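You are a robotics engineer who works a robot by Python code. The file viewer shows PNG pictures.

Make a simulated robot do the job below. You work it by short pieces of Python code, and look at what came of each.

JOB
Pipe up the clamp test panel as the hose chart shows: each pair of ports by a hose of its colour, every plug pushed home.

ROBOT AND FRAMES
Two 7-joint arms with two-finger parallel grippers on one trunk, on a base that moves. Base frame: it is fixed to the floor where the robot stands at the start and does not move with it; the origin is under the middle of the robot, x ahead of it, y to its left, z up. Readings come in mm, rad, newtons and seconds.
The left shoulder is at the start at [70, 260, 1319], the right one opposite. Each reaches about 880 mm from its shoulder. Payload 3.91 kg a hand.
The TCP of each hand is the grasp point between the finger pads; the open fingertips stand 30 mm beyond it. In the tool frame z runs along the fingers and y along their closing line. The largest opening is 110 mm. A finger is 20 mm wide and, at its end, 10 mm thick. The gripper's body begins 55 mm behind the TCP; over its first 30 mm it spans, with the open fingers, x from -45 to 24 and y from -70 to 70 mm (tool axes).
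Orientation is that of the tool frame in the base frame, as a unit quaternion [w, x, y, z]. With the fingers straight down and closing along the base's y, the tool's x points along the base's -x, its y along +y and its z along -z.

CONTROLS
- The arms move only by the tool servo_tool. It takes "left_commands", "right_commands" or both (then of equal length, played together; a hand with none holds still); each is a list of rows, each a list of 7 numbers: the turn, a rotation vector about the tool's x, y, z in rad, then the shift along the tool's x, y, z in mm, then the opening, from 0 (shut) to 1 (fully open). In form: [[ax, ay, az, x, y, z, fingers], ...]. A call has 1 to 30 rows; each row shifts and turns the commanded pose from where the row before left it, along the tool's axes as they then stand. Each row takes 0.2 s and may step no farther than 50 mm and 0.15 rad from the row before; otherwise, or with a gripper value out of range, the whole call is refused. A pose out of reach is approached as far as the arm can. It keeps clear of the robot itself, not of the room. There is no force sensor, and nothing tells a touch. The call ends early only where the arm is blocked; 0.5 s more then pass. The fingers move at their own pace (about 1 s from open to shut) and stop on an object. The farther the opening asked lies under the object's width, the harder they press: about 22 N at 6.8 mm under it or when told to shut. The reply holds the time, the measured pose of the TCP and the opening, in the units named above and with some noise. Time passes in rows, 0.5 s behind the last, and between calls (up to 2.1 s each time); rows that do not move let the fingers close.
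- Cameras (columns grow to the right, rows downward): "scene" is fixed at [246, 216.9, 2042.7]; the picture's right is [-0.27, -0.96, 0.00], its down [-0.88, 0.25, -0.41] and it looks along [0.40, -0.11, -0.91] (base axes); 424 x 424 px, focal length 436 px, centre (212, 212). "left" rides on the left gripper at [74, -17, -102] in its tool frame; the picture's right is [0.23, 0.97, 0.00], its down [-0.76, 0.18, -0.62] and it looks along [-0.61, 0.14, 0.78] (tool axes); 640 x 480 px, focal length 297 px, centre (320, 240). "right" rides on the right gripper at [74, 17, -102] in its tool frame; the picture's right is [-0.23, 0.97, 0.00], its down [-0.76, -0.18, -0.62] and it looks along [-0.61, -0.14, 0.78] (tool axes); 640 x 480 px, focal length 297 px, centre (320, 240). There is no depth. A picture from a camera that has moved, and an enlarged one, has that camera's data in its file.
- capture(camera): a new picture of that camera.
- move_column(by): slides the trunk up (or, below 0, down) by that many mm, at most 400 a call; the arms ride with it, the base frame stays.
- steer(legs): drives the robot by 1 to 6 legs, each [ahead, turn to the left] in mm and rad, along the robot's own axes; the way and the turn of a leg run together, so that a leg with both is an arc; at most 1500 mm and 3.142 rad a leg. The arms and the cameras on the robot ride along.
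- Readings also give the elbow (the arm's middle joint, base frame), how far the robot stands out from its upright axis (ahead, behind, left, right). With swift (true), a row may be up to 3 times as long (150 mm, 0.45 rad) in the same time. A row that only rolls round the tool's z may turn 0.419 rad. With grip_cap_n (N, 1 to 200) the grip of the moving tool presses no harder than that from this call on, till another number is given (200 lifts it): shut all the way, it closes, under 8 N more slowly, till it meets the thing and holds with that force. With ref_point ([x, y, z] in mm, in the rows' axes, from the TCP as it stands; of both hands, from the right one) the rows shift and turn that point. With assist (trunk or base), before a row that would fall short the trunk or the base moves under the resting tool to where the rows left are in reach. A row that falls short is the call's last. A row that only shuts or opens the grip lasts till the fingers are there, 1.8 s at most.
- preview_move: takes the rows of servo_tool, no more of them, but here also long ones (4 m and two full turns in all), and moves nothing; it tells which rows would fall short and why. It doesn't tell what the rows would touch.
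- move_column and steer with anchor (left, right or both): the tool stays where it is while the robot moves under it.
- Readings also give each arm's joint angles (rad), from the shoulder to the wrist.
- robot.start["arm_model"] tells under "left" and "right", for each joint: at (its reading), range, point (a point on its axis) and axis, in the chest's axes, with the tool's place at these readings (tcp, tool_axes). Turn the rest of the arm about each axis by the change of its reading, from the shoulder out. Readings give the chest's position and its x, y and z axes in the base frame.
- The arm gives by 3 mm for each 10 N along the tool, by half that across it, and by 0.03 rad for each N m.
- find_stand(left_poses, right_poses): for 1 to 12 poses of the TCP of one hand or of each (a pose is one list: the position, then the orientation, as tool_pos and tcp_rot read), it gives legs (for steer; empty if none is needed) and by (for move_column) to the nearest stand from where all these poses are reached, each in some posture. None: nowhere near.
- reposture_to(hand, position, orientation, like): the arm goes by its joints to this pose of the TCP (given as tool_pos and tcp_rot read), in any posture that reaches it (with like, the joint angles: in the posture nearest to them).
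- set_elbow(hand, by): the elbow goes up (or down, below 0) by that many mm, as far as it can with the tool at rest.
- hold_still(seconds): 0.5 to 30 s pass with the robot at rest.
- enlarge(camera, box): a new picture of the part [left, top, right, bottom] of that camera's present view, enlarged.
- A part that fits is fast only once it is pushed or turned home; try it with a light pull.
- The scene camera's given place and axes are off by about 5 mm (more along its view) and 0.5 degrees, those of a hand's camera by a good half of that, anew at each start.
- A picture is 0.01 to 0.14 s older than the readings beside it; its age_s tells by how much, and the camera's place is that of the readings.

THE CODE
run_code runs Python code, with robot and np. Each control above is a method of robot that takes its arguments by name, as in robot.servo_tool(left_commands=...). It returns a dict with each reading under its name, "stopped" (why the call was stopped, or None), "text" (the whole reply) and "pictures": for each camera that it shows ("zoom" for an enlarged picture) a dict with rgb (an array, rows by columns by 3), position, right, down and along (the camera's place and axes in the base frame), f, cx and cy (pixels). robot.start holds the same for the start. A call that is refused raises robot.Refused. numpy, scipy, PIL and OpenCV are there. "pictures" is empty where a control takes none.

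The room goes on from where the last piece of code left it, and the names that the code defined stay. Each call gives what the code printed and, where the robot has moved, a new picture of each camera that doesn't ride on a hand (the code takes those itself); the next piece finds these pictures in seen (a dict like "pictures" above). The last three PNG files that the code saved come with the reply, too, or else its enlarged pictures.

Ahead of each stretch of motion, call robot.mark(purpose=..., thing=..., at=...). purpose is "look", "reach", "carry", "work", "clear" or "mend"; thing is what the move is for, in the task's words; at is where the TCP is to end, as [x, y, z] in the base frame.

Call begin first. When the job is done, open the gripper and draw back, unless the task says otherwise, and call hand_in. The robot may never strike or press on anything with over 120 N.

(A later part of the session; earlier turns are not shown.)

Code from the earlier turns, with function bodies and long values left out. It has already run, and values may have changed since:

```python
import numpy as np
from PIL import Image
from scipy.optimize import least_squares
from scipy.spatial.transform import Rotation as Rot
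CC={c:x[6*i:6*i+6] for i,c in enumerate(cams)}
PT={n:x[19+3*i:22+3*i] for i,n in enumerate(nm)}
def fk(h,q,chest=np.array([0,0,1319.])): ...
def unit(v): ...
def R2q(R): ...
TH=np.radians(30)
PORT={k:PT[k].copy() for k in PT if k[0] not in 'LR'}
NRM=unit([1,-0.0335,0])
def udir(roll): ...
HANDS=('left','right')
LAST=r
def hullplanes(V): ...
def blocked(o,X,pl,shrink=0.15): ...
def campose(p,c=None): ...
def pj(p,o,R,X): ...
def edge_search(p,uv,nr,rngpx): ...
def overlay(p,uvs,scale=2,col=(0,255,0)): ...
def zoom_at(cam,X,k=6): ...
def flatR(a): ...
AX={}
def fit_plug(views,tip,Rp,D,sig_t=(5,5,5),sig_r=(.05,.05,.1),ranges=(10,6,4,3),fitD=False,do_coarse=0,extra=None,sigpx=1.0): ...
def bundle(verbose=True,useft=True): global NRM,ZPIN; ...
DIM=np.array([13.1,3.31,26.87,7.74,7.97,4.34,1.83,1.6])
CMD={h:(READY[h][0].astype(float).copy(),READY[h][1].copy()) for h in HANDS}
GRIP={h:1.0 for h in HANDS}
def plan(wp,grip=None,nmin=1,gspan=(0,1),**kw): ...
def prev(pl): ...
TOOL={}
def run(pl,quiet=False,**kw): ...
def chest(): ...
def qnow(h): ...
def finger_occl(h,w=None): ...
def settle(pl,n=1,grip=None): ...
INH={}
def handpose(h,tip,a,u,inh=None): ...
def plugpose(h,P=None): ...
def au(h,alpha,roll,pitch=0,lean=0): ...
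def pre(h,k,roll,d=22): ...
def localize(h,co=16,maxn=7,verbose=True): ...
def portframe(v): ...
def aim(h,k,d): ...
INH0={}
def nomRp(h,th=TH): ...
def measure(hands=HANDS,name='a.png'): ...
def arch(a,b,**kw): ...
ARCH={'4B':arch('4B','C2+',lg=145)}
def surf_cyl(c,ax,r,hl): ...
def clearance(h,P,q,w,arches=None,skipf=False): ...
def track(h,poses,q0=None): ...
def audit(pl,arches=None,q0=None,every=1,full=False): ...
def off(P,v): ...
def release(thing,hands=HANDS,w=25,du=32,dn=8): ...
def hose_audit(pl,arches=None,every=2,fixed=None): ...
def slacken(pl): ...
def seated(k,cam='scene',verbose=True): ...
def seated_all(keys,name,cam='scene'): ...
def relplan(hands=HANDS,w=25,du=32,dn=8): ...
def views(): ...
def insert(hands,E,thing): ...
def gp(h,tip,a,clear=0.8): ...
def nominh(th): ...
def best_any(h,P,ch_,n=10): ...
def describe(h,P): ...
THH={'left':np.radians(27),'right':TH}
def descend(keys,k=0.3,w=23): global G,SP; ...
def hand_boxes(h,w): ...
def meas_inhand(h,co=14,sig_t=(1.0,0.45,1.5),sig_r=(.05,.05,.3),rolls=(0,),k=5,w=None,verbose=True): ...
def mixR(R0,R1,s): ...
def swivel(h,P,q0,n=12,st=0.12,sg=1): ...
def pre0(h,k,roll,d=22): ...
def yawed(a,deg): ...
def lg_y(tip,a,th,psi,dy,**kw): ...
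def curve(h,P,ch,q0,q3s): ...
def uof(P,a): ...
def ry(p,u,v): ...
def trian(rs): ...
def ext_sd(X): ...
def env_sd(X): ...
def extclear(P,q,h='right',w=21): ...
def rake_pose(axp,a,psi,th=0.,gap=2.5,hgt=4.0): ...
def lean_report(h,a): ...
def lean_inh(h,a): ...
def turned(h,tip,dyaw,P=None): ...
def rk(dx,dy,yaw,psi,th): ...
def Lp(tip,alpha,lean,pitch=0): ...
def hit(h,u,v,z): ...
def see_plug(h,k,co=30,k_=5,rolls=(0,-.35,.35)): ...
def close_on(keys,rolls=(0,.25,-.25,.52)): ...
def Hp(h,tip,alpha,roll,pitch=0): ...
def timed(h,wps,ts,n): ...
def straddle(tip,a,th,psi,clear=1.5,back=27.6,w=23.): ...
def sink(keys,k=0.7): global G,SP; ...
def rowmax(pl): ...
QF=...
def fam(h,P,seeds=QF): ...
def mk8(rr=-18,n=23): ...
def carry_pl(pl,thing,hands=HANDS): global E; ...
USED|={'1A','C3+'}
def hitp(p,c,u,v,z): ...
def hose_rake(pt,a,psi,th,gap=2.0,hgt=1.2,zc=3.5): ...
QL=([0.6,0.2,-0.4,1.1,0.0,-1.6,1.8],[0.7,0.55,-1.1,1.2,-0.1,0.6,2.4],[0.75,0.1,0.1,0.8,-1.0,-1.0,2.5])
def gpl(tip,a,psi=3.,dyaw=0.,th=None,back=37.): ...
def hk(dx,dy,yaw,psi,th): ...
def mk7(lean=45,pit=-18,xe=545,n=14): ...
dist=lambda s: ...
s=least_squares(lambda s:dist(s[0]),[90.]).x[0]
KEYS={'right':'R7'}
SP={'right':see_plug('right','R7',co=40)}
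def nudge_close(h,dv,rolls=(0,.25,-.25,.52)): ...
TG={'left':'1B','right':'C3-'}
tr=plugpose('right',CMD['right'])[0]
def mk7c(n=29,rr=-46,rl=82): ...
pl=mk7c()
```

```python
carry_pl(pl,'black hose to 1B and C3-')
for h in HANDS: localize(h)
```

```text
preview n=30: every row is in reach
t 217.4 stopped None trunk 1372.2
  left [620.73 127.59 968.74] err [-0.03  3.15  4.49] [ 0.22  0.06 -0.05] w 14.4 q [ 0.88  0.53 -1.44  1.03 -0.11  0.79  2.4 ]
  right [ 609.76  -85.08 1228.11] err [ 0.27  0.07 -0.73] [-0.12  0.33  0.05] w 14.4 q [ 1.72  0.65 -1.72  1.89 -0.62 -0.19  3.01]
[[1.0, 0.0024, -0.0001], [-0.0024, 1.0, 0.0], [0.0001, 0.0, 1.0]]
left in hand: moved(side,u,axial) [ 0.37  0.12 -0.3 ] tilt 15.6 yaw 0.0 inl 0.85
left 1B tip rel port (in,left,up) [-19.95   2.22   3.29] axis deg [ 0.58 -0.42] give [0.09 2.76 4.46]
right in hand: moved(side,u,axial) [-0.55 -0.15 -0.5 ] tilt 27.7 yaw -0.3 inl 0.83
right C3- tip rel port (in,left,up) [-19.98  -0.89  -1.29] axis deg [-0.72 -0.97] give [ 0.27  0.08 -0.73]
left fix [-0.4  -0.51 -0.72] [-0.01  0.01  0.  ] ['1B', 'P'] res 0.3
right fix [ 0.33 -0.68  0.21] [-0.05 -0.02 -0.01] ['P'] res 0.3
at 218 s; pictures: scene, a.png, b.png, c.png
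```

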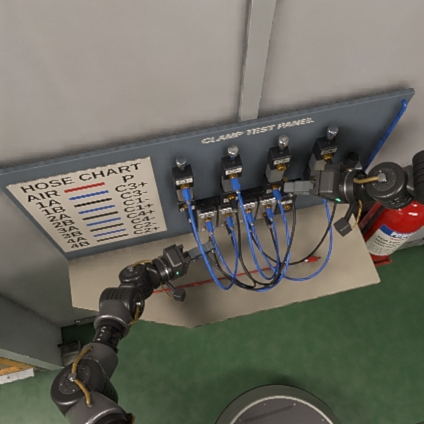

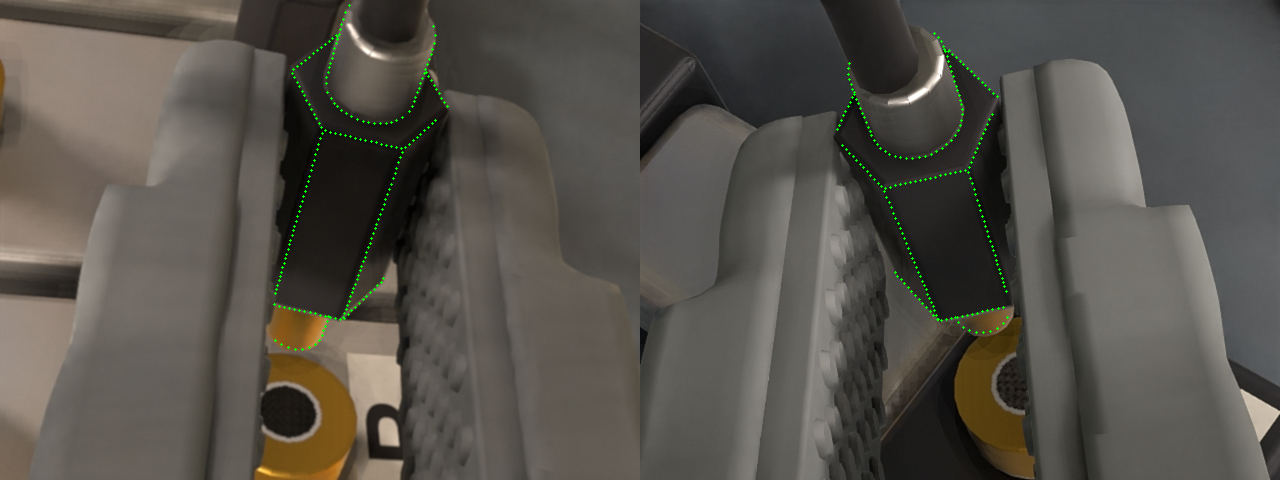

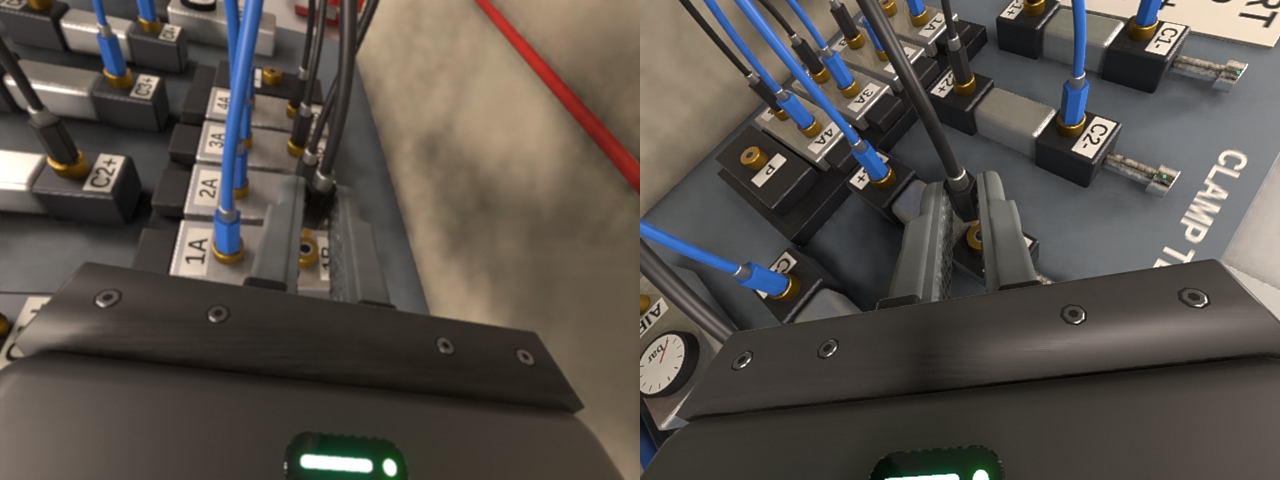

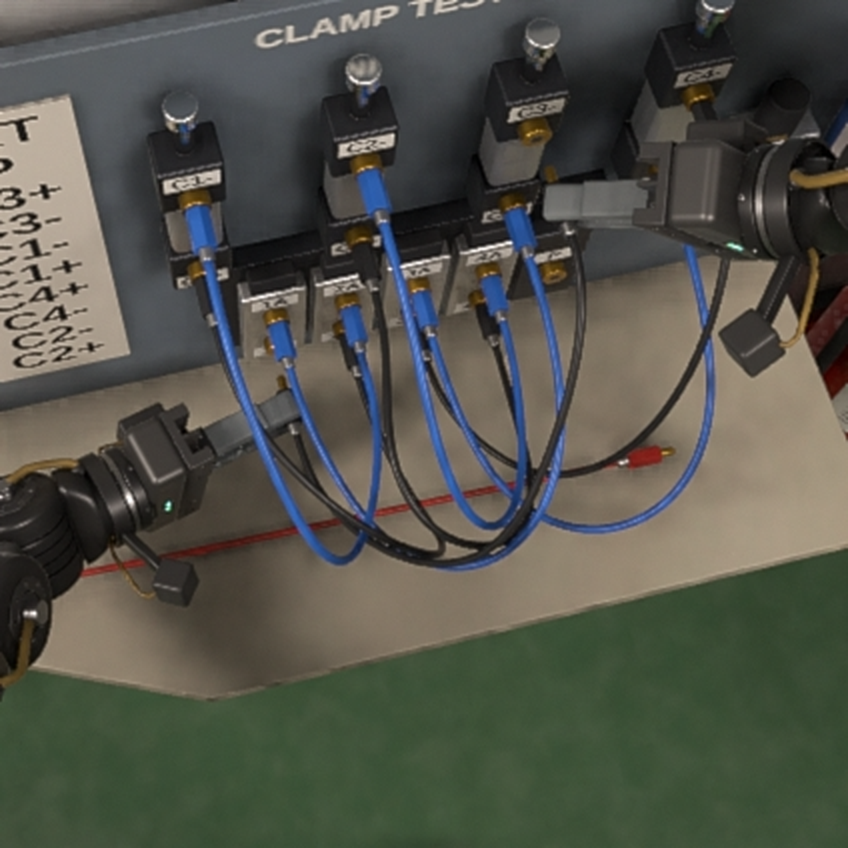

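```python
CMD['left']=off(CMD['left'],[0,2.2,3.0])
for h in HANDS: INH0[h]=INH[h]
E=measure(HANDS)
pv=prev(plan({h:[aim(h,TG[h],22)] for h in HANDS},nmin=4)); assert 'every row' in pv['text']
E,ok=insert(HANDS,E,'the black hose in 1B and C3-'); print(ok,LAST['chest axes'],qnow('right'))
```

```text
left in hand: moved(side,u,axial) [-0.01  0.06 -0.06] tilt 15.6 yaw 0.0 inl 0.86
left 1B tip rel port (in,left,up) [-20.01   2.28   3.31] axis deg [ 0.57 -0.41] give [0.15 0.56 1.46]
right in hand: moved(side,u,axial) [-0.04 -0.05  0.04] tilt 27.7 yaw -0.4 inl 0.84
right C3- tip rel port (in,left,up) [-19.95  -0.88  -1.35] axis deg [-0.74 -1.04] give [ 0.27  0.08 -0.73]
preview n=4: every row is in reach
-- line up
left in hand: moved(side,u,axial) [ 0.    0.08 -0.64] tilt 16.4 yaw 0.3 inl 0.76
left 1B tip rel port (in,left,up) [-3.38 -1.19 -0.22] axis deg [-0.48 -0.33] give [-1.22 -1.69  0.33]
right in hand: moved(side,u,axial) [-0.18 -0.01 -0.06] tilt 27.7 yaw -0.6 inl 0.86
right C3- tip rel port (in,left,up) [-1.94  0.61  0.43] axis deg [-0.17  0.07] give [ 0.8   0.51 -0.48]
-- push
left in hand: moved(side,u,axial) [ 0.09  0.36 -0.53] tilt 16.0 yaw 0.3 inl 0.83
left 1B tip rel port (in,left,up) [13.47 -1.21 -0.04] axis deg [-0.9  -0.57] give [-7.31 -2.16  0.63]
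right in hand: moved(side,u,axial) [-0.11  0.37  0.1 ] tilt 27.1 yaw -0.5 inl 0.82
right C3- tip rel port (in,left,up) [13.05  0.22  1.  ] axis deg [ 0.12 -0.24] give [-8.98  1.3   0.73]
1B scene depth [12.7  -0.02  0.  ] n 22 inl 0.95 sd 0.45
C3- scene depth [13.22  0.01 -0.  ] n 24 inl 0.96 sd 0.4
-- pull
left in hand: moved(side,u,axial) [ 0.02  0.43 -0.62] tilt 16.0 yaw 0.3 inl 0.8
left 1B tip rel port (in,left,up) [14.47  0.1   0.51] axis deg [ 0.05 -0.12] give [ 3.61 -0.88  0.64]
right in hand: moved(side,u,axial) [-0.12  0.34  0.05] tilt 27.2 yaw -0.5 inl 0.83
right C3- tip rel port (in,left,up) [12.89  0.02  0.63] axis deg [-0.71  0.59] give [ 2.99  0.94 -0.34]
1B scene depth [12.66 -0.02  0.  ] n 21 inl 0.9 sd 0.45
C3- scene depth [12.67  0.04 -0.01] n 23 inl 1.0 sd 0.41
True [[1.0, 0.0021, -0.0012], [-0.0021, 1.0, 0.0003], [0.0012, -0.0003, 1.0]] [ 1.7   0.62 -1.7   1.77 -0.61 -0.13  2.92]
at 222 s; pictures: scene, a.png, c.png
```

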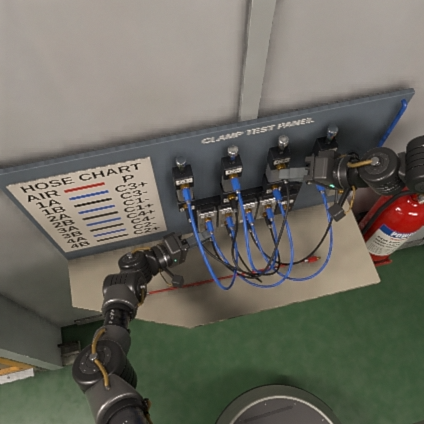

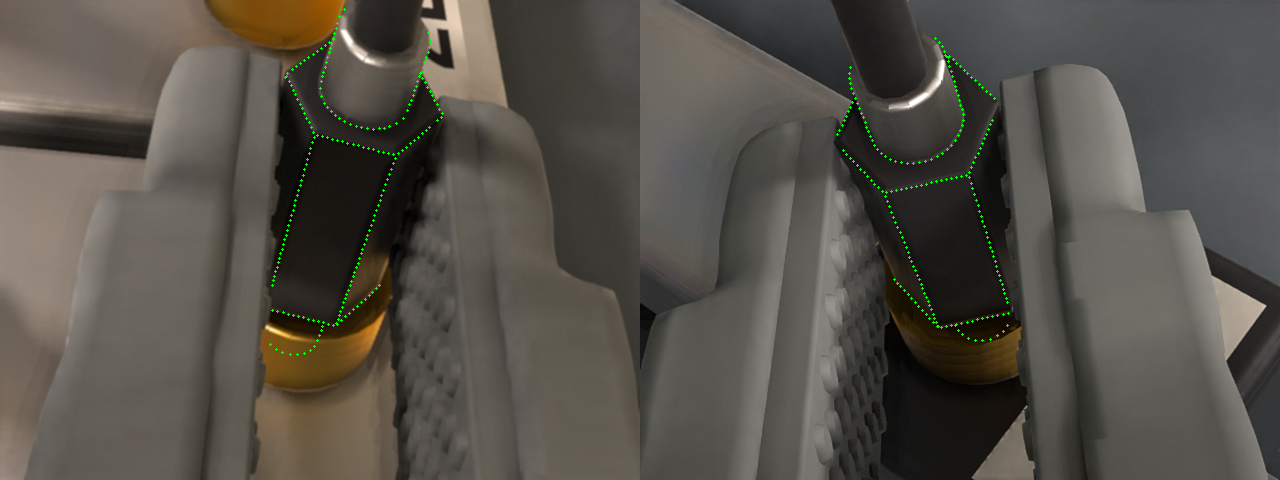

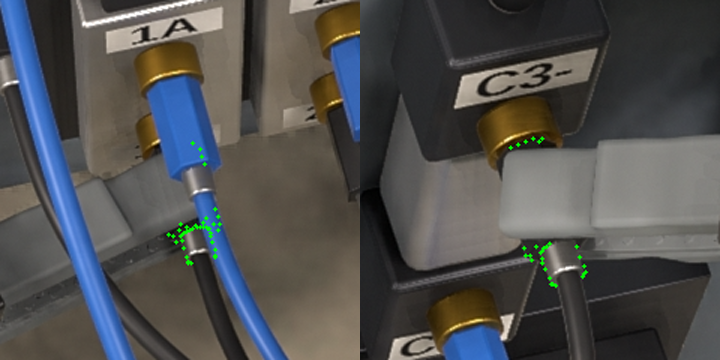

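```python
IGN={'1B','C3-'}; audit(relplan(w=23)); IGN=set()
release('black hose in 1B and C3-',w=23)
USED|={'1B','C3-'}; ARCH['1B']=arch('1B','C3-',lg=145)
def seated3(k,cam,name=None,k_=6):
    """plug against its own port's brass body, in one hand camera"""
    X=PORT[k]; z=zoom_at(cam,X-12*NRM,k_); o,R=campose(z,CC[cam]); oc=finger_occl(cam) if cam in HANDS else []
    oc=list(oc)+[hullplanes(surf_cyl(X+7.4*NRM,NRM,9.3,7.))]+[hullplanes(surf_cyl(PORT[j]-12*NRM,NRM,9.,24.)) for j in USED if j!=k and np.linalg.norm(PORT[j]-X)<110]
    best=None
    for ro in(0,.26,.52,.78):
        res=fit_plug([(z,o,R,oc)],X+13*NRM,flatR(NRM)@Rot.from_rotvec([0,0,ro]).as_matrix(),DIM,sig_t=(1.2,1.2,3),sig_r=(.03,.03,.3),do_coarse=12,ranges=(8,6,4,3,2),sigpx=1.0)
        if best is None or res[3]['inl']*res[3]['n']>best[3]['inl']*best[3]['n']: best=res
    print(k,cam,portframe(best[0]-X),np.degrees(portframe(best[1][:,2])[1:]),best[3]['n'],round(best[3]['inl'],2))
    return z['rgb'].astype(np.uint8)
Image.fromarray(np.vstack([np.hstack([seated3(k,'left') for k in ks]) for ks in(('1B','1A'),('2B','2A'))])).save('a.png')
Image.fromarray(np.hstack([seated3(k,'right') for k in('C3-','C3+')])).save('b.png')
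seated_all(['1B','C3-','1A','C3+'],'c.png')
```

```text
right ik True min margin 0.1 end q [ 1.61  0.68 -1.47  1.79 -0.79 -0.13  2.88]
   env  15 15 20 24
   hose 20 20 24 34
left ik True min margin 0.63 end q [ 0.92  0.48 -1.42  0.8  -0.19  0.96  2.35]
   env  14(fing) 10(fing2) 16 22
   hose 21 17 24 30
1B left [13.   -1.33  0.27] [ 1.05 -0.24] 187 0.93
1A left [13.41 -2.54 -0.59] [0.49 0.23] 261 0.96
2B left [13.   -1.9  -0.27] [0.04 0.31] 179 0.96
2A left [11.91  0.34 -0.07] [0.19 1.12] 134 0.9
C3- right [13.22 -0.21  0.14] [-0.51  1.32] 236 0.95
C3+ right [12.09 -0.81  1.03] [-0.1   0.04] 225 0.97
1B scene depth [13.07 -0.02  0.  ] n 50 inl 0.96 sd 0.42
C3- scene depth [12.78  0.08 -0.02] n 79 inl 0.97 sd 0.28
1A scene depth [13.2   0.03 -0.  ] n 71 inl 0.99 sd 0.29
C3+ scene depth [13.07  0.03 -0.01] n 78 inl 0.96 sd 0.28
at 224 s; pictures: scene, a.png, b.png, c.png
```

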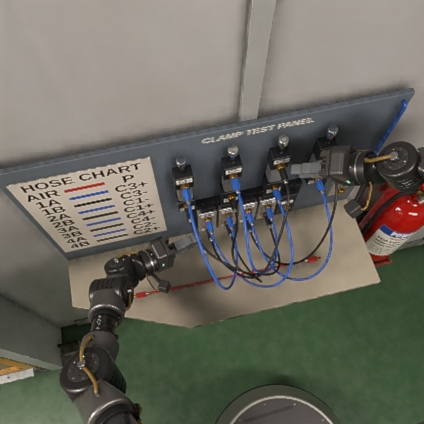

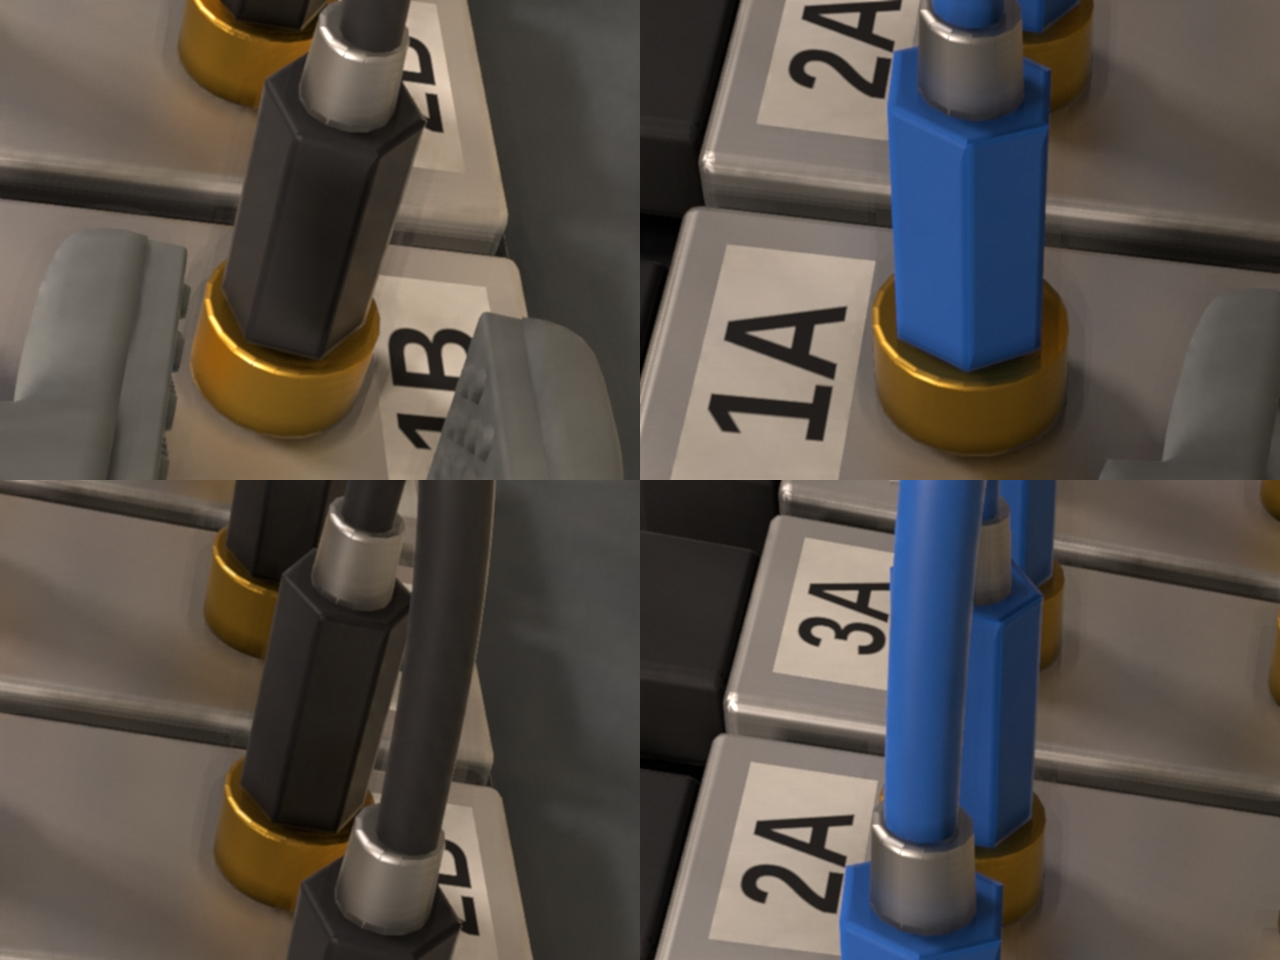

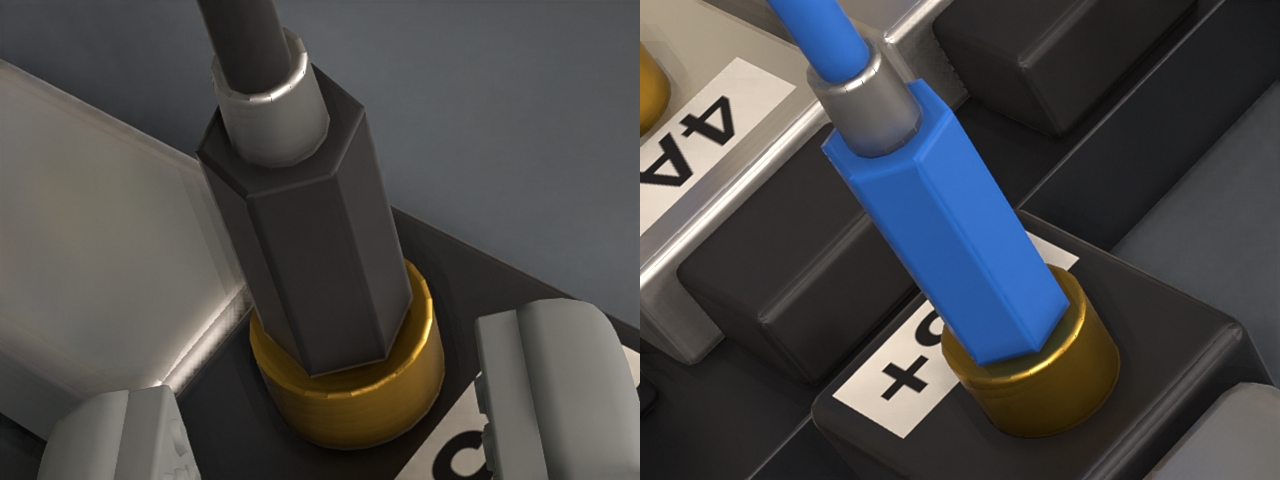

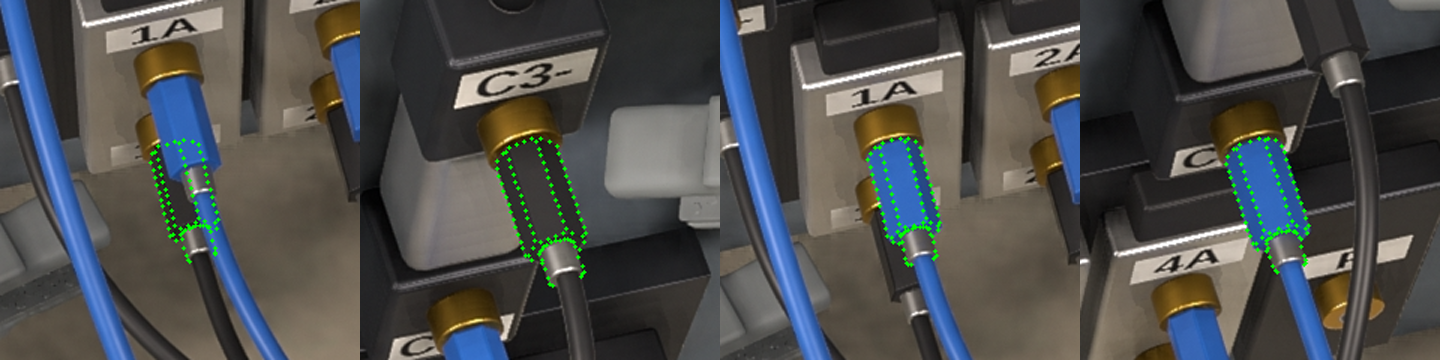

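```python
print(DIM)
for k in sorted(USED): seated(k)
```

```text
[13.1   3.31 26.87  7.74  7.97  4.34  1.83  1.6 ]
1A scene depth [13.12  0.03 -0.  ] n 71 inl 0.99 sd 0.29
1B scene depth [13.07 -0.02  0.  ] n 50 inl 0.98 sd 0.43
2A scene depth [13.07  0.05 -0.01] n 63 inl 0.98 sd 0.32
2B scene depth [12.64 -0.03  0.  ] n 53 inl 0.98 sd 0.39
3A scene depth [13.14  0.09 -0.02] n 70 inl 0.99 sd 0.29
3B scene depth [13.45  0.02 -0.  ] n 56 inl 0.95 sd 0.38
4A scene depth [12.98  0.07 -0.02] n 58 inl 0.98 sd 0.31
4B scene depth [13.21 -0.01  0.  ] n 81 inl 0.99 sd 0.38
C1+ scene depth [13.09 -0.05  0.01] n 63 inl 0.95 sd 0.37
C1- scene depth [13.18  0.09 -0.  ] n 87 inl 0.98 sd 0.25
C2+ scene depth [13.13  0.06 -0.01] n 59 inl 0.98 sd 0.32
C2- scene depth [13.19  0.01 -0.  ] n 84 inl 0.99 sd 0.27
C3+ scene depth [12.99  0.02 -0.  ] n 79 inl 0.96 sd 0.28
C3- scene depth [12.73  0.08 -0.03] n 84 inl 0.94 sd 0.27
C4+ scene depth [12.95  0.04 -0.02] n 65 inl 0.98 sd 0.29
C4- scene depth [13.3 -0.   0. ] n 0 inl 0 sd 3.0
at 224 s; pictures: 1360_zoom.png, 1361_zoom.png, 1362_zoom.png
```

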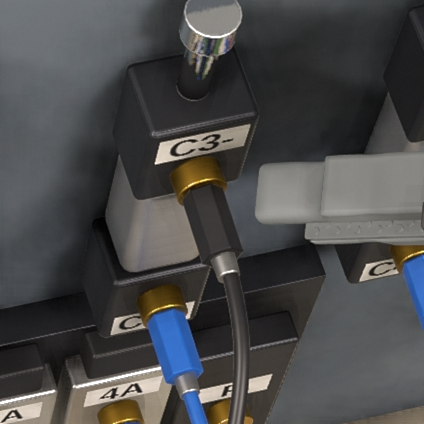

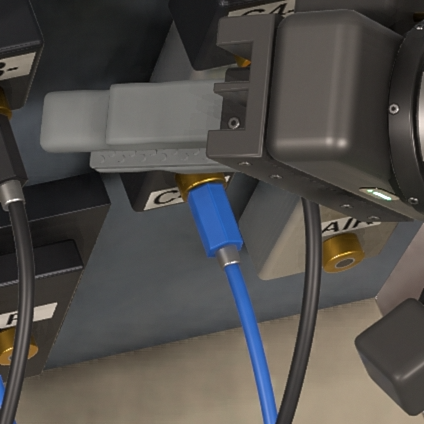

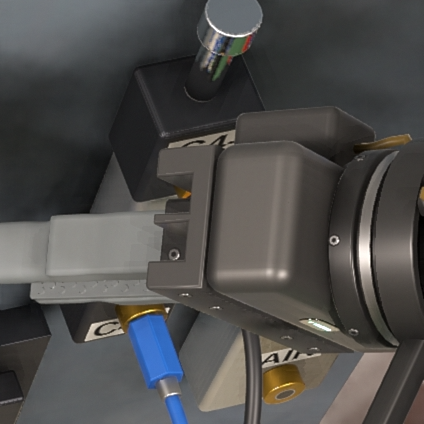

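```python
e1_=unit(np.cross([0,0,1],NRM)); e2_=np.array([0,0,1.])
def port_samples(z,o,R,X,Rp,Lp,oc):
    ang=np.radians(np.arange(0,360,5)); rad=np.outer(np.cos(ang),e1_)+np.outer(np.sin(ang),e2_); tan=np.outer(-np.sin(ang),e1_)+np.outer(np.cos(ang),e2_)
    face=np.einsum('ij,ij->i',rad,o-(X+Rp*rad))/np.linalg.norm(o-X)
    Pts=[X+Lp*NRM+Rp*rad[face>0.15],X+0.3*NRM+Rp*rad[face<-0.1]]; Tn=[tan[face>0.15],tan[face<-0.1]]
    v=o-X; v=v-(v@NRM)*NRM; dv=np.linalg.norm(v); v/=dv; w=np.cross(NRM,v); c=Rp/dv
    for sg in(1,-1):
        ss=np.arange(1.5,Lp-0.5,0.8); Pts.append(X+Rp*(c*v+sg*np.sqrt(1-c*c)*w)+np.outer(ss,NRM)); Tn.append(np.tile(NRM,(len(ss),1)))
    Pts=np.vstack(Pts);Tn=np.vstack(Tn); keep=np.ones(len(Pts),bool)
    for pl_ in oc: keep&=~blocked(o,Pts,pl_)
    return Pts[keep],Tn[keep]
def fit_port(z,o,R,X,oc,dims,free=False,pri=1.5):
    x=np.r_[0,0,0,dims]
    for rg in(22,14,8,5,4,3):
        Pts,Tn=port_samples(z,o,R,X+x[:3],x[3],x[4],oc); uv=pj(z,o,R,Pts); t2=pj(z,o,R,Pts+0.1*Tn)-uv; t2/=np.linalg.norm(t2,axis=1)[:,None]; nr=t2[:,::-1]*[1,-1]
        rgp=max(2.,rg*z['f']/np.linalg.norm(X-o)/11); d,w=edge_search(z,uv,nr,rgp); tg=uv+nr*d[:,None]
        loc=Pts-(X+x[:3]); ax=loc@NRM; rd=(loc-np.outer(ax,NRM))/x[3]; fr=ax/x[4]
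        def f(y):
            e=np.einsum('ij,ij->i',pj(z,o,R,X+y[:3]+rd*y[3]+np.outer(fr*y[4],NRM))-tg,nr)*w/1.0
            return np.r_[np.sign(e)*np.sqrt(2*np.log1p(e**2/2)),y[:3]/pri,(y[3:]-dims)/(1.5 if free else 0.005)]
        s=least_squares(f,x); x=s.x
    return x,uv,np.mean(np.abs(d)<1.2)
zP=zoom_at('right',PORT['P']+4*NRM,6); o,R=campose(zP,CC['right']); localize('right')
for cam,k in(('right','P'),('scene','P'),('scene','AIR')):
    z=zoom_at(cam,PORT[k]+4*NRM,6); o,R=campose(z,CC[cam]); x,uv,inl=fit_port(z,o,R,PORT[k],[],np.array([9.3,10.]),True,0.7); print(cam,k,x,inl)
ims=[]
for cam,k in(('right','C3-'),('right','C3+'),('left','1A'),('left','1B')):
    z=zoom_at(cam,PORT[k]-12*NRM,6); o,R=campose(z,CC[cam]); oc=finger_occl(cam)+[hullplanes(surf_cyl(PORT[k]-17*NRM,NRM,8.3,17.))]
    x,uv,inl=fit_port(z,o,R,PORT[k],oc,np.array([9.3,10.]),True); print(cam,k,x,inl); ims.append(overlay(z,uv,1))
Image.fromarray(np.vstack([np.hstack(ims[:2]),np.hstack(ims[2:])])).save('a.png')
```

```text
right fix [0.18 0.34 0.1 ] [ 0.02 -0.01  0.  ] ['P'] res 0.1
right P [-0.3  -0.47 -0.16  9.4  10.38] 0.9659090909090909
scene P [-0.29  0.07 -0.14  9.54 10.17] 0.8181818181818182
scene AIR [-0.18 -0.23  0.04  8.99 10.66] 0.875
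right C3- [ 0.03 -0.26 -0.09  9.48 10.25] 0.9152542372881356
right C3+ [-0.06 -0.35 -0.14  9.43 10.4 ] 0.9523809523809523
left 1A [-1.38 -1.31 -0.67  9.22 10.06] 0.8275862068965517
left 1B [-1.39 -1.23 -0.14  9.19 10.02] 0.896551724137931
at 224 s; pictures: a.png
```

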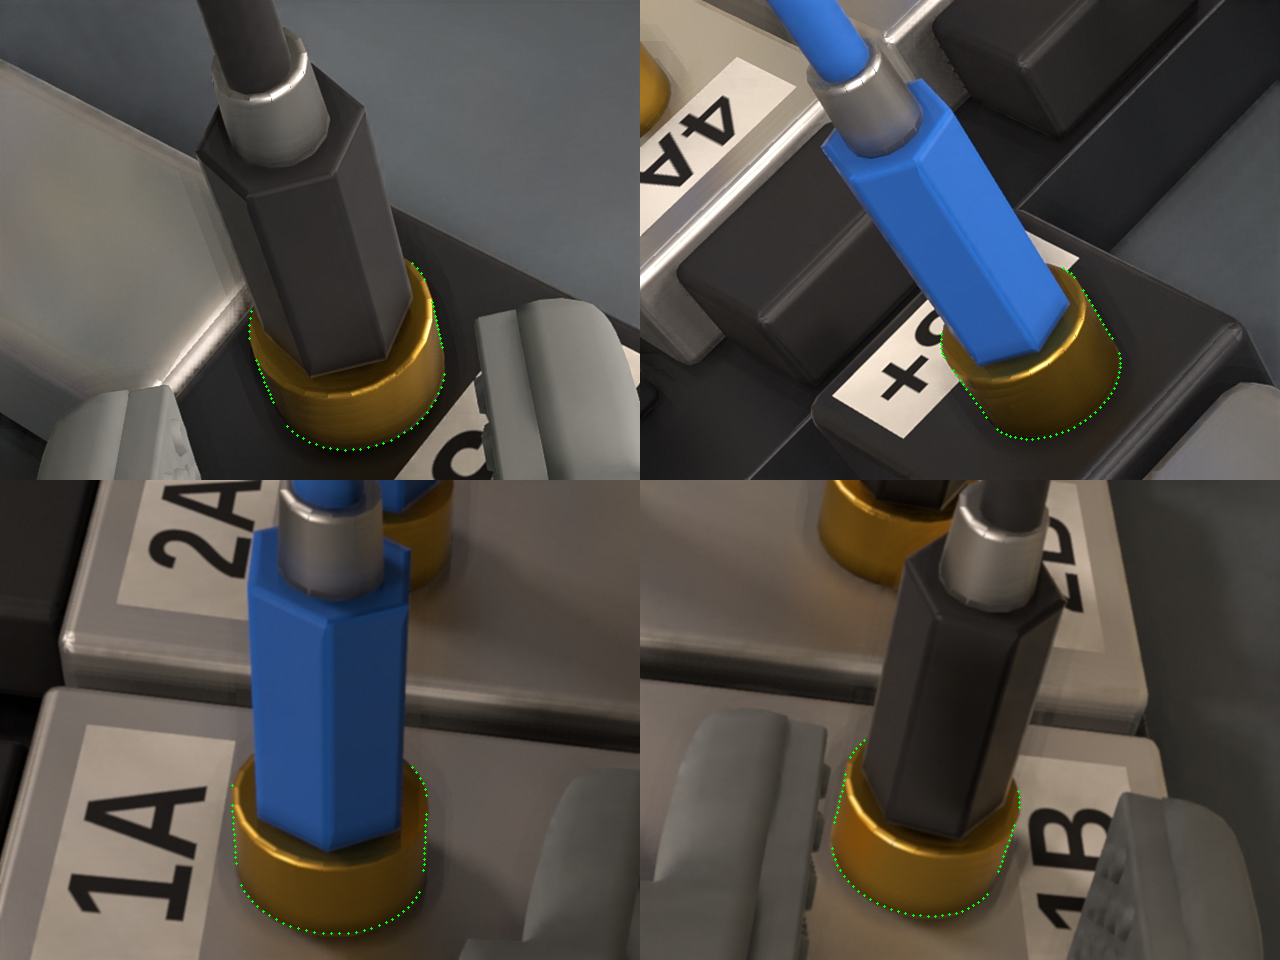

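```python
def gapfit(k,cams,verbose=True):
    X=PORT[k]; V=[]; others=[hullplanes(surf_cyl(PORT[j]-17*NRM,NRM,8.3,18.)) for j in USED if j!=k and np.linalg.norm(PORT[j]-X)<110]
    for cam in cams:
        z=zoom_at(cam,X-10*NRM,6)
        if z is None: continue
        o,R=campose(z,CC[cam]); fo=(finger_occl(cam) if cam in HANDS else finger_occl('left')+finger_occl('right'))
        if cam in HANDS:
            x,uv,inl=fit_port(z,o,R,X,fo+others+[hullplanes(surf_cyl(X-17*NRM,NRM,8.3,17.))],np.array([9.35,10.2])); o=o-x[:3]
        V.append((z,o,R,fo+others+[hullplanes(surf_cyl(X+5.6*NRM,NRM,9.2,5.2))]))
    best=None
    for ro in(0,.26,.52,.78):
        res=fit_plug(V,X+13*NRM,flatR(NRM)@Rot.from_rotvec([0,0,ro]).as_matrix(),DIM,sig_t=(.35,.35,3),sig_r=(.03,.03,.3),ranges=(8,6,4,3,2),sigpx=1.0)
        if best is None or res[3]['inl']*res[3]['n']>best[3]['inl']*best[3]['n']: best=res
    t,Rq=best[:2]; print(k,cams,'tip',portframe(t-X),'at face',portframe(t-13*Rq[:,2]-X)[1:],'tilt',np.degrees(portframe(Rq[:,2])[1:]),best[3]['n'],round(best[3]['inl'],2),'sd',best[3]['sd'][2].round(2))
for k,c in(('C3-','right'),('C3+','right'),('C2-','right'),('C2+','right'),('C1-','right'),('4A','right'),('1A','left'),('1B','left'),('2B','left'),('C2+','left')):
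    try: gapfit(k,(c,'scene'))
    except Exception as e: print(k,e)
```

```text
C3- ('right', 'scene') tip [13.63  0.2  -0.18] at face [ 0.31 -0.38] tilt [-0.49  0.86] 297 0.95 sd 0.17
C3+ ('right', 'scene') tip [13.18  0.04 -0.18] at face [ 0.07 -0.22] tilt [-0.14  0.14] 308 0.98 sd 0.14
C2- ('right', 'scene') tip [13.57  0.21 -0.1 ] at face [ 0.13 -0.09] tilt [ 0.37 -0.03] 364 0.91 sd 0.09
C2+ ('right', 'scene') tip [13.28 -0.06  0.01] at face [ 0.15 -0.02] tilt [-0.94  0.13] 182 0.96 sd 0.13
C1- ('right', 'scene') tip [13.23  0.08  0.  ] at face [ 0.26 -0.09] tilt [-0.78  0.41] 88 0.98 sd 0.49
4A ('right', 'scene') tip [13.13 -0.07 -0.06] at face [ 0.11 -0.16] tilt [-0.82  0.42] 290 0.9 sd 0.15
1A ('left', 'scene') tip [13.39  0.28 -0.04] at face [ 0.14 -0.09] tilt [0.59 0.22] 328 0.95 sd 0.12
1B ('left', 'scene') tip [13.39  0.08  0.11] at face [0.03 0.32] tilt [ 0.22 -0.94] 243 0.93 sd 0.17
2B ('left', 'scene') tip [13.75 -0.23  0.06] at face [-0.29  0.03] tilt [0.27 0.16] 205 0.9 sd 0.18
C2+ ('left', 'scene') tip [12.91 -0.27 -0.4 ] at face [-0.12 -0.41] tilt [-0.66  0.04] 251 0.93 sd 0.11
at 224 s; pictures: 1388_zoom.png, 1389_zoom.png, 1390_zoom.png
```

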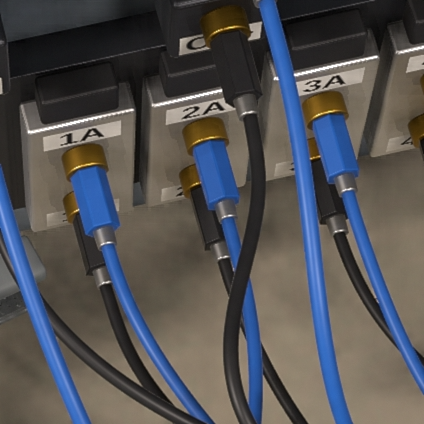

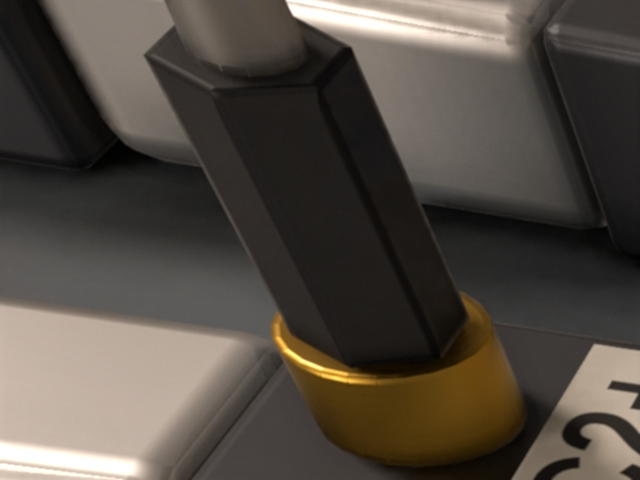

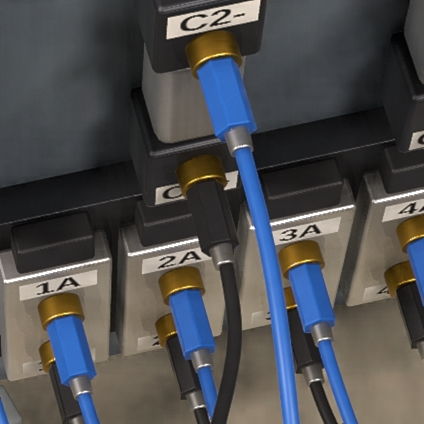

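```python
fk0=fk if 'fk0' not in globals() else fk0
HEAD=[0.0]
def fk(h,q,chest=np.array([0,0,1319.])):
    x,R,P,A=fk0(h,q,np.zeros(3)); c,s=np.cos(HEAD[0]),np.sin(HEAD[0]); Z=np.array([[c,-s,0],[s,c,0],[0,0,1.]])
    return Z@x+chest,Z@R,np.asarray(P)@Z.T+chest,np.asarray(A)@Z.T
print(fk('left',qnow('left'),chest())[0],TOOL['left'][0])
ni=nominh(TH); IGN={'AIR'}
for ro in(8,0,-15,-30):
    P=handpose('left',PORT['AIR']+13*NRM,NRM,udir(ro),inh=ni); en,ar=clearance('left',P,np.array([1.12,-0.3,-0.78,0.9,-0.03,-1.05,1.01]),25); print(ro,{k:round(v) for k,v in en.items() if v<30 and k in hand_boxes('left',1)},{k:round(v) for k,v in ar.items() if v<30 and k.split(':')[1] in hand_boxes('left',1)})
IGN=set()
for hd in(-0.35,-0.5,-0.65):
  for fw in(0,80):
    HEAD[0]=hd; ch=np.array([fw*np.cos(hd/2),fw*np.sin(hd/2),1370.]); o=[]
    for ro,d in((4,22),(4,-60),(-15,22)):
        P=handpose('left',PORT['AIR']+d*NRM,NRM,udir(ro),inh=ni); r_=best_any('left',P,ch)[0]; o.append((float(r_[0]),r_[1].tolist()))
    print(hd,fw,o)
HEAD[0]=0.
PA=[handpose('left',PORT['AIR']+d*NRM,NRM,udir(4),inh=ni) for d in(22,-60)]
print(robot.find_stand(left_poses=[list(P[0])+list(R2q(P[1])) for P in PA])['text'])
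```

```text
[649.34 152.77 971.05] [649.53 153.39 968.78]
8 {'fing': 15, 'fing2': 18, 'rail': 20, 'body': 26} {'3A:rail': 20}
0 {'fing': 15, 'fing2': 20, 'body': 26} {}
-15 {'fing': 15, 'fing2': 16, 'body': 26} {}
-30 {'fing': 15, 'fing2': 14, 'body': 28} {}
-0.35 0 [(0.2, [1.05, -0.2, -0.79, 0.81, -0.78, -1.33, 1.84]), (0.21, [0.77, -0.2, -0.86, 1.28, 0.0, -1.66, 1.18]), (-0.06, [1.14, -0.43, -0.84, 0.37, -0.11, -1.42, 1.13])]
-0.35 80 [(0.23, [0.76, -0.17, -0.87, 1.32, 0.07, -1.68, 1.12]), (0.17, [0.71, -0.14, -1.07, 1.53, 0.19, -1.84, 1.2]), (0.11, [0.9, -0.29, -0.98, 1.0, 0.04, -1.8, 1.08])]
-0.5 0 [(0.36, [0.9, -0.04, -0.56, 1.09, -0.86, -1.54, 1.83]), (0.24, [0.72, -0.03, -0.85, 1.47, 0.17, -1.77, 1.1]), (0.24, [1.02, -0.16, -0.73, 0.8, -0.51, -1.67, 1.47])]
-0.5 80 [(0.23, [0.7, 0.01, -0.82, 1.52, 0.13, -1.78, 1.11]), (0.08, [0.64, 0.0, -0.94, 1.71, 0.04, -1.93, 1.34]), (0.06, [0.84, -0.08, -0.93, 1.26, 0.04, -1.94, 1.11])]
-0.65 0 [(0.31, [0.71, 0.11, -0.6, 1.42, 0.14, -1.69, 0.99]), (0.16, [0.64, 0.12, -0.71, 1.64, 0.03, -1.85, 1.23]), (0.16, [0.88, 0.05, -0.77, 1.15, 0.04, -1.84, 1.03])]
-0.65 80 [(0.14, [0.6, 0.15, -0.67, 1.71, 0.02, -1.86, 1.2]), (-0.0, [0.57, 0.15, -0.83, 1.87, 0.01, -2.01, 1.39]), (-0.05, [0.75, 0.1, -0.82, 1.48, 0.0, -2.05, 1.16])]
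legs: [[0.0, -0.785], [212.1, 0.0], [0.0, 0.785]]
by: 0.0
at 224 s; pictures: scene
```

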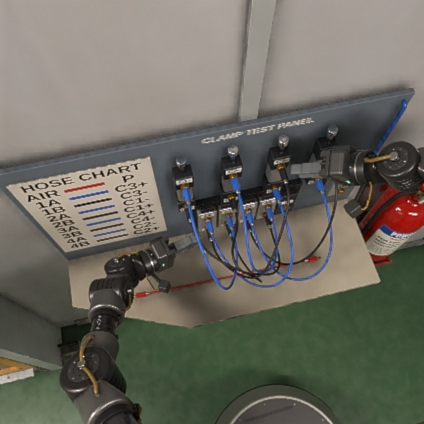

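```python
IGN={'P'}
for th in(27,30):
  for ro in(-80,-90,-100):
    P=handpose('right',PORT['P']+13*NRM,NRM,udir(ro),inh=nominh(np.radians(th))); o=fam('right',P,([0.58,0.46,-0.75,1.1,-0.43,0.56,2.09],)); en,ar=clearance('right',P,o[0][1],25); P2=off(P,30*udir(ro)-8*NRM); en2,_=clearance('right',P2,o[0][1],25)
    print(th,ro,'mg%.2f'%o[0][0],{k:round(v) for k,v in en.items() if v<30},{k:round(v) for k,v in ar.items() if v<30},'| back',{k:round(v) for k,v in en2.items() if v<30})
IGN=set()
THH['left']=TH; THH['right']=np.radians(28); niR=nominh(THH['right'])
def Hv(h,tip,alpha,roll,pitch=0,inh=None):
    a,u=au(h,alpha,roll,pitch); return handpose(h,tip,a,u,inh=inh or nominh(THH[h]))
G={'left':gp('left',PT['L4'],AX['L4'])}; HL=off(G['left'],[0,4,22]); cl=CMD['left']; cr=CMD['right']
Lw=[(cl[0]+[-18,60,-2],cl[1]),(np.array([590,285,950.]),mixR(cl[1],HL[1],0.5)),HL]
Rw=[(cr[0]+[-40,-55,28],cr[1]),Hv('right',[560,-265,1215],85,-55,0),Hv('right',[520,-320,1080],50,-50,-10),Hv('right',[520,-335,935],15,-30,-14)]
wp={'left':Lw,'right':Rw}
pl=settle(plan(wp,grip={'left':23/110,'right':23/110},gspan=(0.5,0.75)),1); audit(pl); pv=prev(pl); rowmax(pl)
```

```text
27 -80 mg0.91 {'fing': 15, 'fing2': 23, 'body': 17} {'3A:cam': 30} | back {'fing': 22, 'body': 17}
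27 -90 mg0.87 {'fing': 15, 'fing2': 23, 'body': 16} {} | back {'fing': 23, 'body': 17}
27 -100 mg0.80 {'fing': 15, 'fing2': 23, 'body': 19} {} | back {'fing': 22, 'body': 24}
30 -80 mg0.92 {'fing': 15, 'fing2': 25, 'body': 24} {'3A:cam': 26} | back {'fing': 23, 'body': 23}
30 -90 mg0.87 {'fing': 15, 'fing2': 25, 'body': 23} {} | back {'fing': 24, 'body': 23}
30 -100 mg0.80 {'fing': 15, 'fing2': 25, 'body': 26} {} | back {'fing': 23, 'body': 29}
left ik False min margin 0.0 end q [ 0.59  0.16 -0.28  1.17 -0.89 -1.87  2.54]
   env  37 51 69 77 79 76 73 70 68 65 63 60 57 53 49 44 39 34 29 25 22 22
   hose 43 78 104 116 123 129 135 132 120 109 98 89 77 66 62 65 67 51 35 25 21 20
right ik False min margin 0.0 end q [ 0.19 -0.09  0.41  2.   -1.26 -1.65  2.3 ]
   env  31 35 35 46 65 84 103 120 133 146 148 145 144 143 143 141 135 128 105 87 78 78
   hose 37 39 35 37 52 70 86 97 104 110 118 118 115 114 115 119 105 79 54 38 33 33
preview n=22: left hand would fall short: row 16, 17, 18, 19, 20 (row 16: joint 5, 7 at its end (1 is at the shoulder); short by 5.0 mm and 0.122 rad; another posture of the arm reaches the last pose; with assist the robot looks for a place from which the rows are in reach)
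right hand would fall short: row 14, 15, 16, 17, 18, 19, 20, 21 (row 14: joint 3, 7 at its end (1 is at the shoulder); short by 8.0 mm and 0.052 rad; another posture of the arm reaches the last pose; with assist the robot looks for a place from which the rows are in reach)
left max turn 0.120 shift 36.5
right max turn 0.103 shift 31.2
at 224 s; pictures: scene
```

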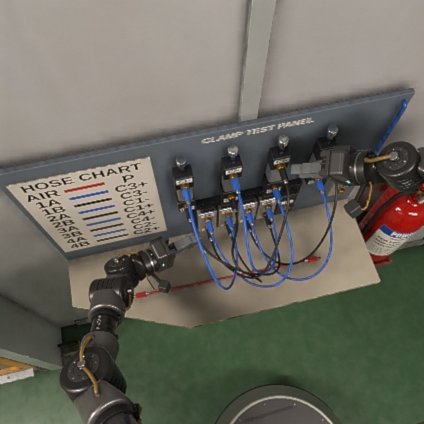

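```python
Lw=[(cl[0]+[-22,55,-2],cl[1]),Hv('left',[615,285,930],50,60,0),Hv('left',[588,335,893],17,33,2),Hv('left',[580,345,881],5,9,0),HL]
Rw=[(cr[0]+[-40,-55,28],cr[1]),Hv('right',[565,-255,1205],90,-62,3),Hv('right',[540,-295,1080],72,-68,2),Hv('right',[528,-325,970],38,-58,-3),Hv('right',[528,-332,920],14,-36,-8)]
wp={'left':Lw,'right':Rw}
pl=settle(plan(wp,grip={'left':23/110,'right':23/110},gspan=(0.5,0.75)),1); audit(pl); pv=prev(pl); rowmax(pl)
for h in HANDS: print(np.array(track(h,pl[h][0])[0])[::3])
```

```text
left ik True min margin 0.16 end q [ 0.59  0.27 -0.76  1.26  0.41 -1.85  1.62]
   env  36 55 69 68 68 67 67 66 66 62 58 54 49 43 37 31 27 24 22 21 21 21 22 22 22
   hose 42 75 99 109 116 122 128 133 133 125 117 112 106 98 92 87 76 59 44 33 21 15 15 16 16
right ik True min margin 0.05 end q [ 0.22  0.62 -0.63  2.   -0.21 -1.45  2.48]
   env  31 35 35 45 63 81 98 114 118 107 98 102 113 123 131 126 111 99 88 78 69 62 59 57 57
   hose 37 39 35 36 49 64 79 89 97 107 102 100 102 108 116 123 118 103 89 74 59 47 35 29 29
preview n=25: every row is in reach
left max turn 0.117 shift 35.4
right max turn 0.104 shift 31.8
[[ 0.92  0.51 -1.43  0.81 -0.17  0.99  2.36]
 [ 0.74  0.77 -1.28  1.19 -0.13  0.69  2.34]
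 [ 0.55  0.88 -1.17  1.52  0.04  0.17  2.35]
 [ 0.44  0.87 -1.13  1.72  0.21 -0.32  2.27]
 [ 0.39  0.77 -1.11  1.79  0.41 -0.77  2.09]
 [ 0.44  0.63 -1.15  1.74  0.65 -1.18  1.88]
 [ 0.49  0.5  -1.04  1.62  0.6  -1.54  1.81]
 [ 0.55  0.33 -0.82  1.39  0.47 -1.78  1.66]
 [ 0.59  0.27 -0.76  1.26  0.41 -1.85  1.62]]
[[ 1.72  0.72 -1.61  1.84 -0.71 -0.09  2.93]
 [ 1.64  0.98 -1.46  2.02 -0.75 -0.01  2.88]
 [ 1.38  1.26 -1.44  2.07 -0.45  0.16  2.67]
 [ 1.06  1.35 -1.54  2.09 -0.01  0.09  2.52]
 [ 0.8   1.27 -1.62  2.11  0.36 -0.21  2.41]
 [ 0.64  1.13 -1.62  2.12  0.63 -0.57  2.28]
 [ 0.58  0.98 -1.57  2.11  0.75 -0.96  2.21]
 [ 0.42  0.84 -1.06  2.05  0.   -1.32  2.63]
 [ 0.22  0.62 -0.63  2.   -0.21 -1.45  2.48]]
at 224 s; pictures: scene
```

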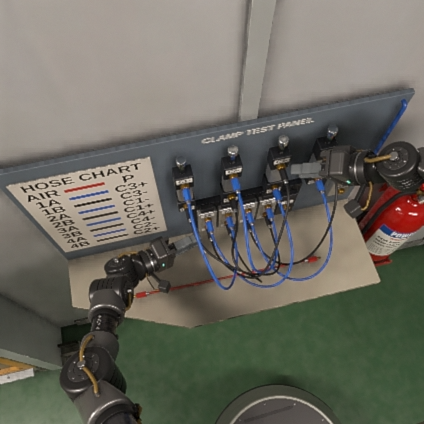

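```python
pv=prev(pl); assert 'every row' in pv['text']
robot.mark(purpose='reach',thing='red hose for AIR to P',at=G['left'][0].tolist()); run(pl); print(LAST['chest axes'])
KEYS={'left':'L4'}; SP={'left':see_plug('left','L4')}; s=see_plug('right','R4'); Image.fromarray(np.hstack([SP['left'][2],s[2]])).save('a.png'); views()
```

```text
preview n=25: every row is in reach
t 229.3 stopped None trunk 1371.3
  left [576.41 300.87 903.07] err [-0.13 -3.15 -0.81] [-0.09 -0.06 -0.04] w 23.2 q [ 0.58  0.27 -0.72  1.29  0.29 -1.86  1.71]
  right [ 504.99 -297.77  945.51] err [ 0.61  1.17 -0.54] [-0.07  0.13  0.09] w 23.1 q [ 0.23  0.58 -0.5   2.   -0.64 -1.46  2.77]
[[1.0, 0.0021, -0.0002], [-0.0021, 1.0, 0.0001], [0.0002, -0.0001, 1.0]]
L4 seen [579.29 339.22 856.5 ] d [ 0.6  -2.38 -0.32] yaw 0.1 roll -0.35 n 270 inl 0.79
Traceback (most recent call last):
  File "code161", line 3, in <module>
    KEYS={'left':'L4'}; SP={'left':see_plug('left','L4')}; s=see_plug('right','R4'); Image.fromarray(np.hstack([SP['left'][2],s[2]])).save('a.png'); views()
                                                             ~~~~~~~~^^^^^^^^^^^^^^
  File "code125", line 3, in see_plug
    z=zoom_at(h,PT[k]-22*AX[k],k_); o,R=campose(z,CC[h]); oc=finger_occl(h); best=None
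                                        ~~~~~~~^^^^^^^^^
  File "code20", line 19, in campose
    R=camR(p);o=np.array(p['position'],float)
  File "code6", line 6, in camR
    M=np.array([p['right'],p['down'],p['along']],float).T
                ~^^^^^^^^^
TypeError: 'NoneType' object is not subscriptable
at 229 s; pictures: scene, 1401_zoom.png
```

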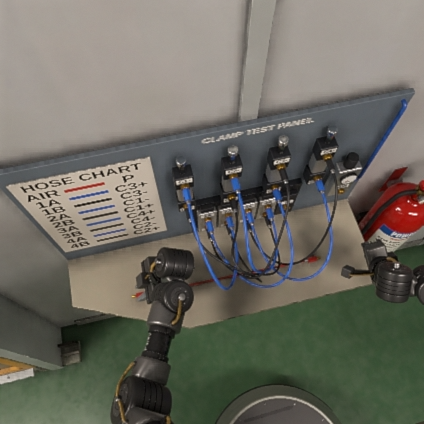

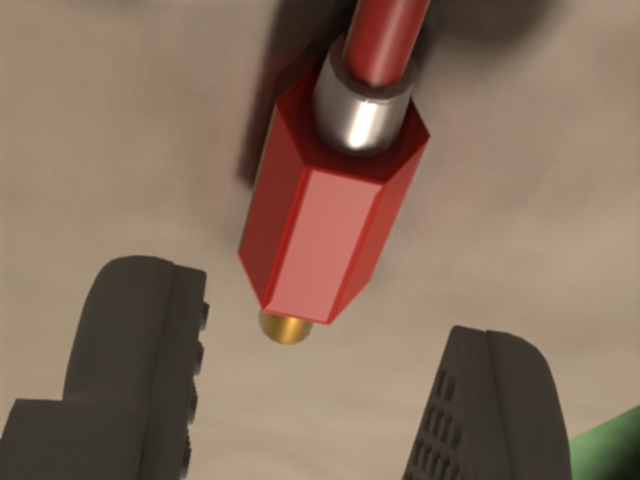

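```python
SP={'left':see_plug('left','L4',rolls=(0,))}; Image.fromarray(SP['left'][2]).save('a.png')
descend(KEYS,k=0.5); print(LAST['chest axes'])
```

```text
L4 seen [579.27 339.72 856.18] d [ 0.58 -1.88 -0.65] yaw 0.1 roll 0 n 243 inl 0.82
t 230.5 stopped None trunk 1371.3
  left [579.55 299.11 881.9 ] err [ 2.36 -0.6  -0.38] [-0.09  0.1  -0.08] w 23.2 q [ 0.58  0.24 -0.72  1.21  0.29 -1.79  1.71]
  right [ 505.26 -297.56  945.65] err [ 0.88  1.37 -0.4 ] [-0.08  0.09  0.11] w 23.1 q [ 0.23  0.58 -0.5   2.   -0.64 -1.46  2.77]
L4 seen [580.09 341.4  856.31] d [ 1.4  -0.2  -0.52] yaw 0.1 roll 0 n 245 inl 0.94
left corner below axis 5.4 behind tip 36.0 side 1.6 yaw 0.2
[[1.0, 0.0024, -0.0002], [-0.0024, 1.0, 0.0001], [0.0002, -0.0001, 1.0]]
at 231 s; pictures: scene, a.png, b.png
```

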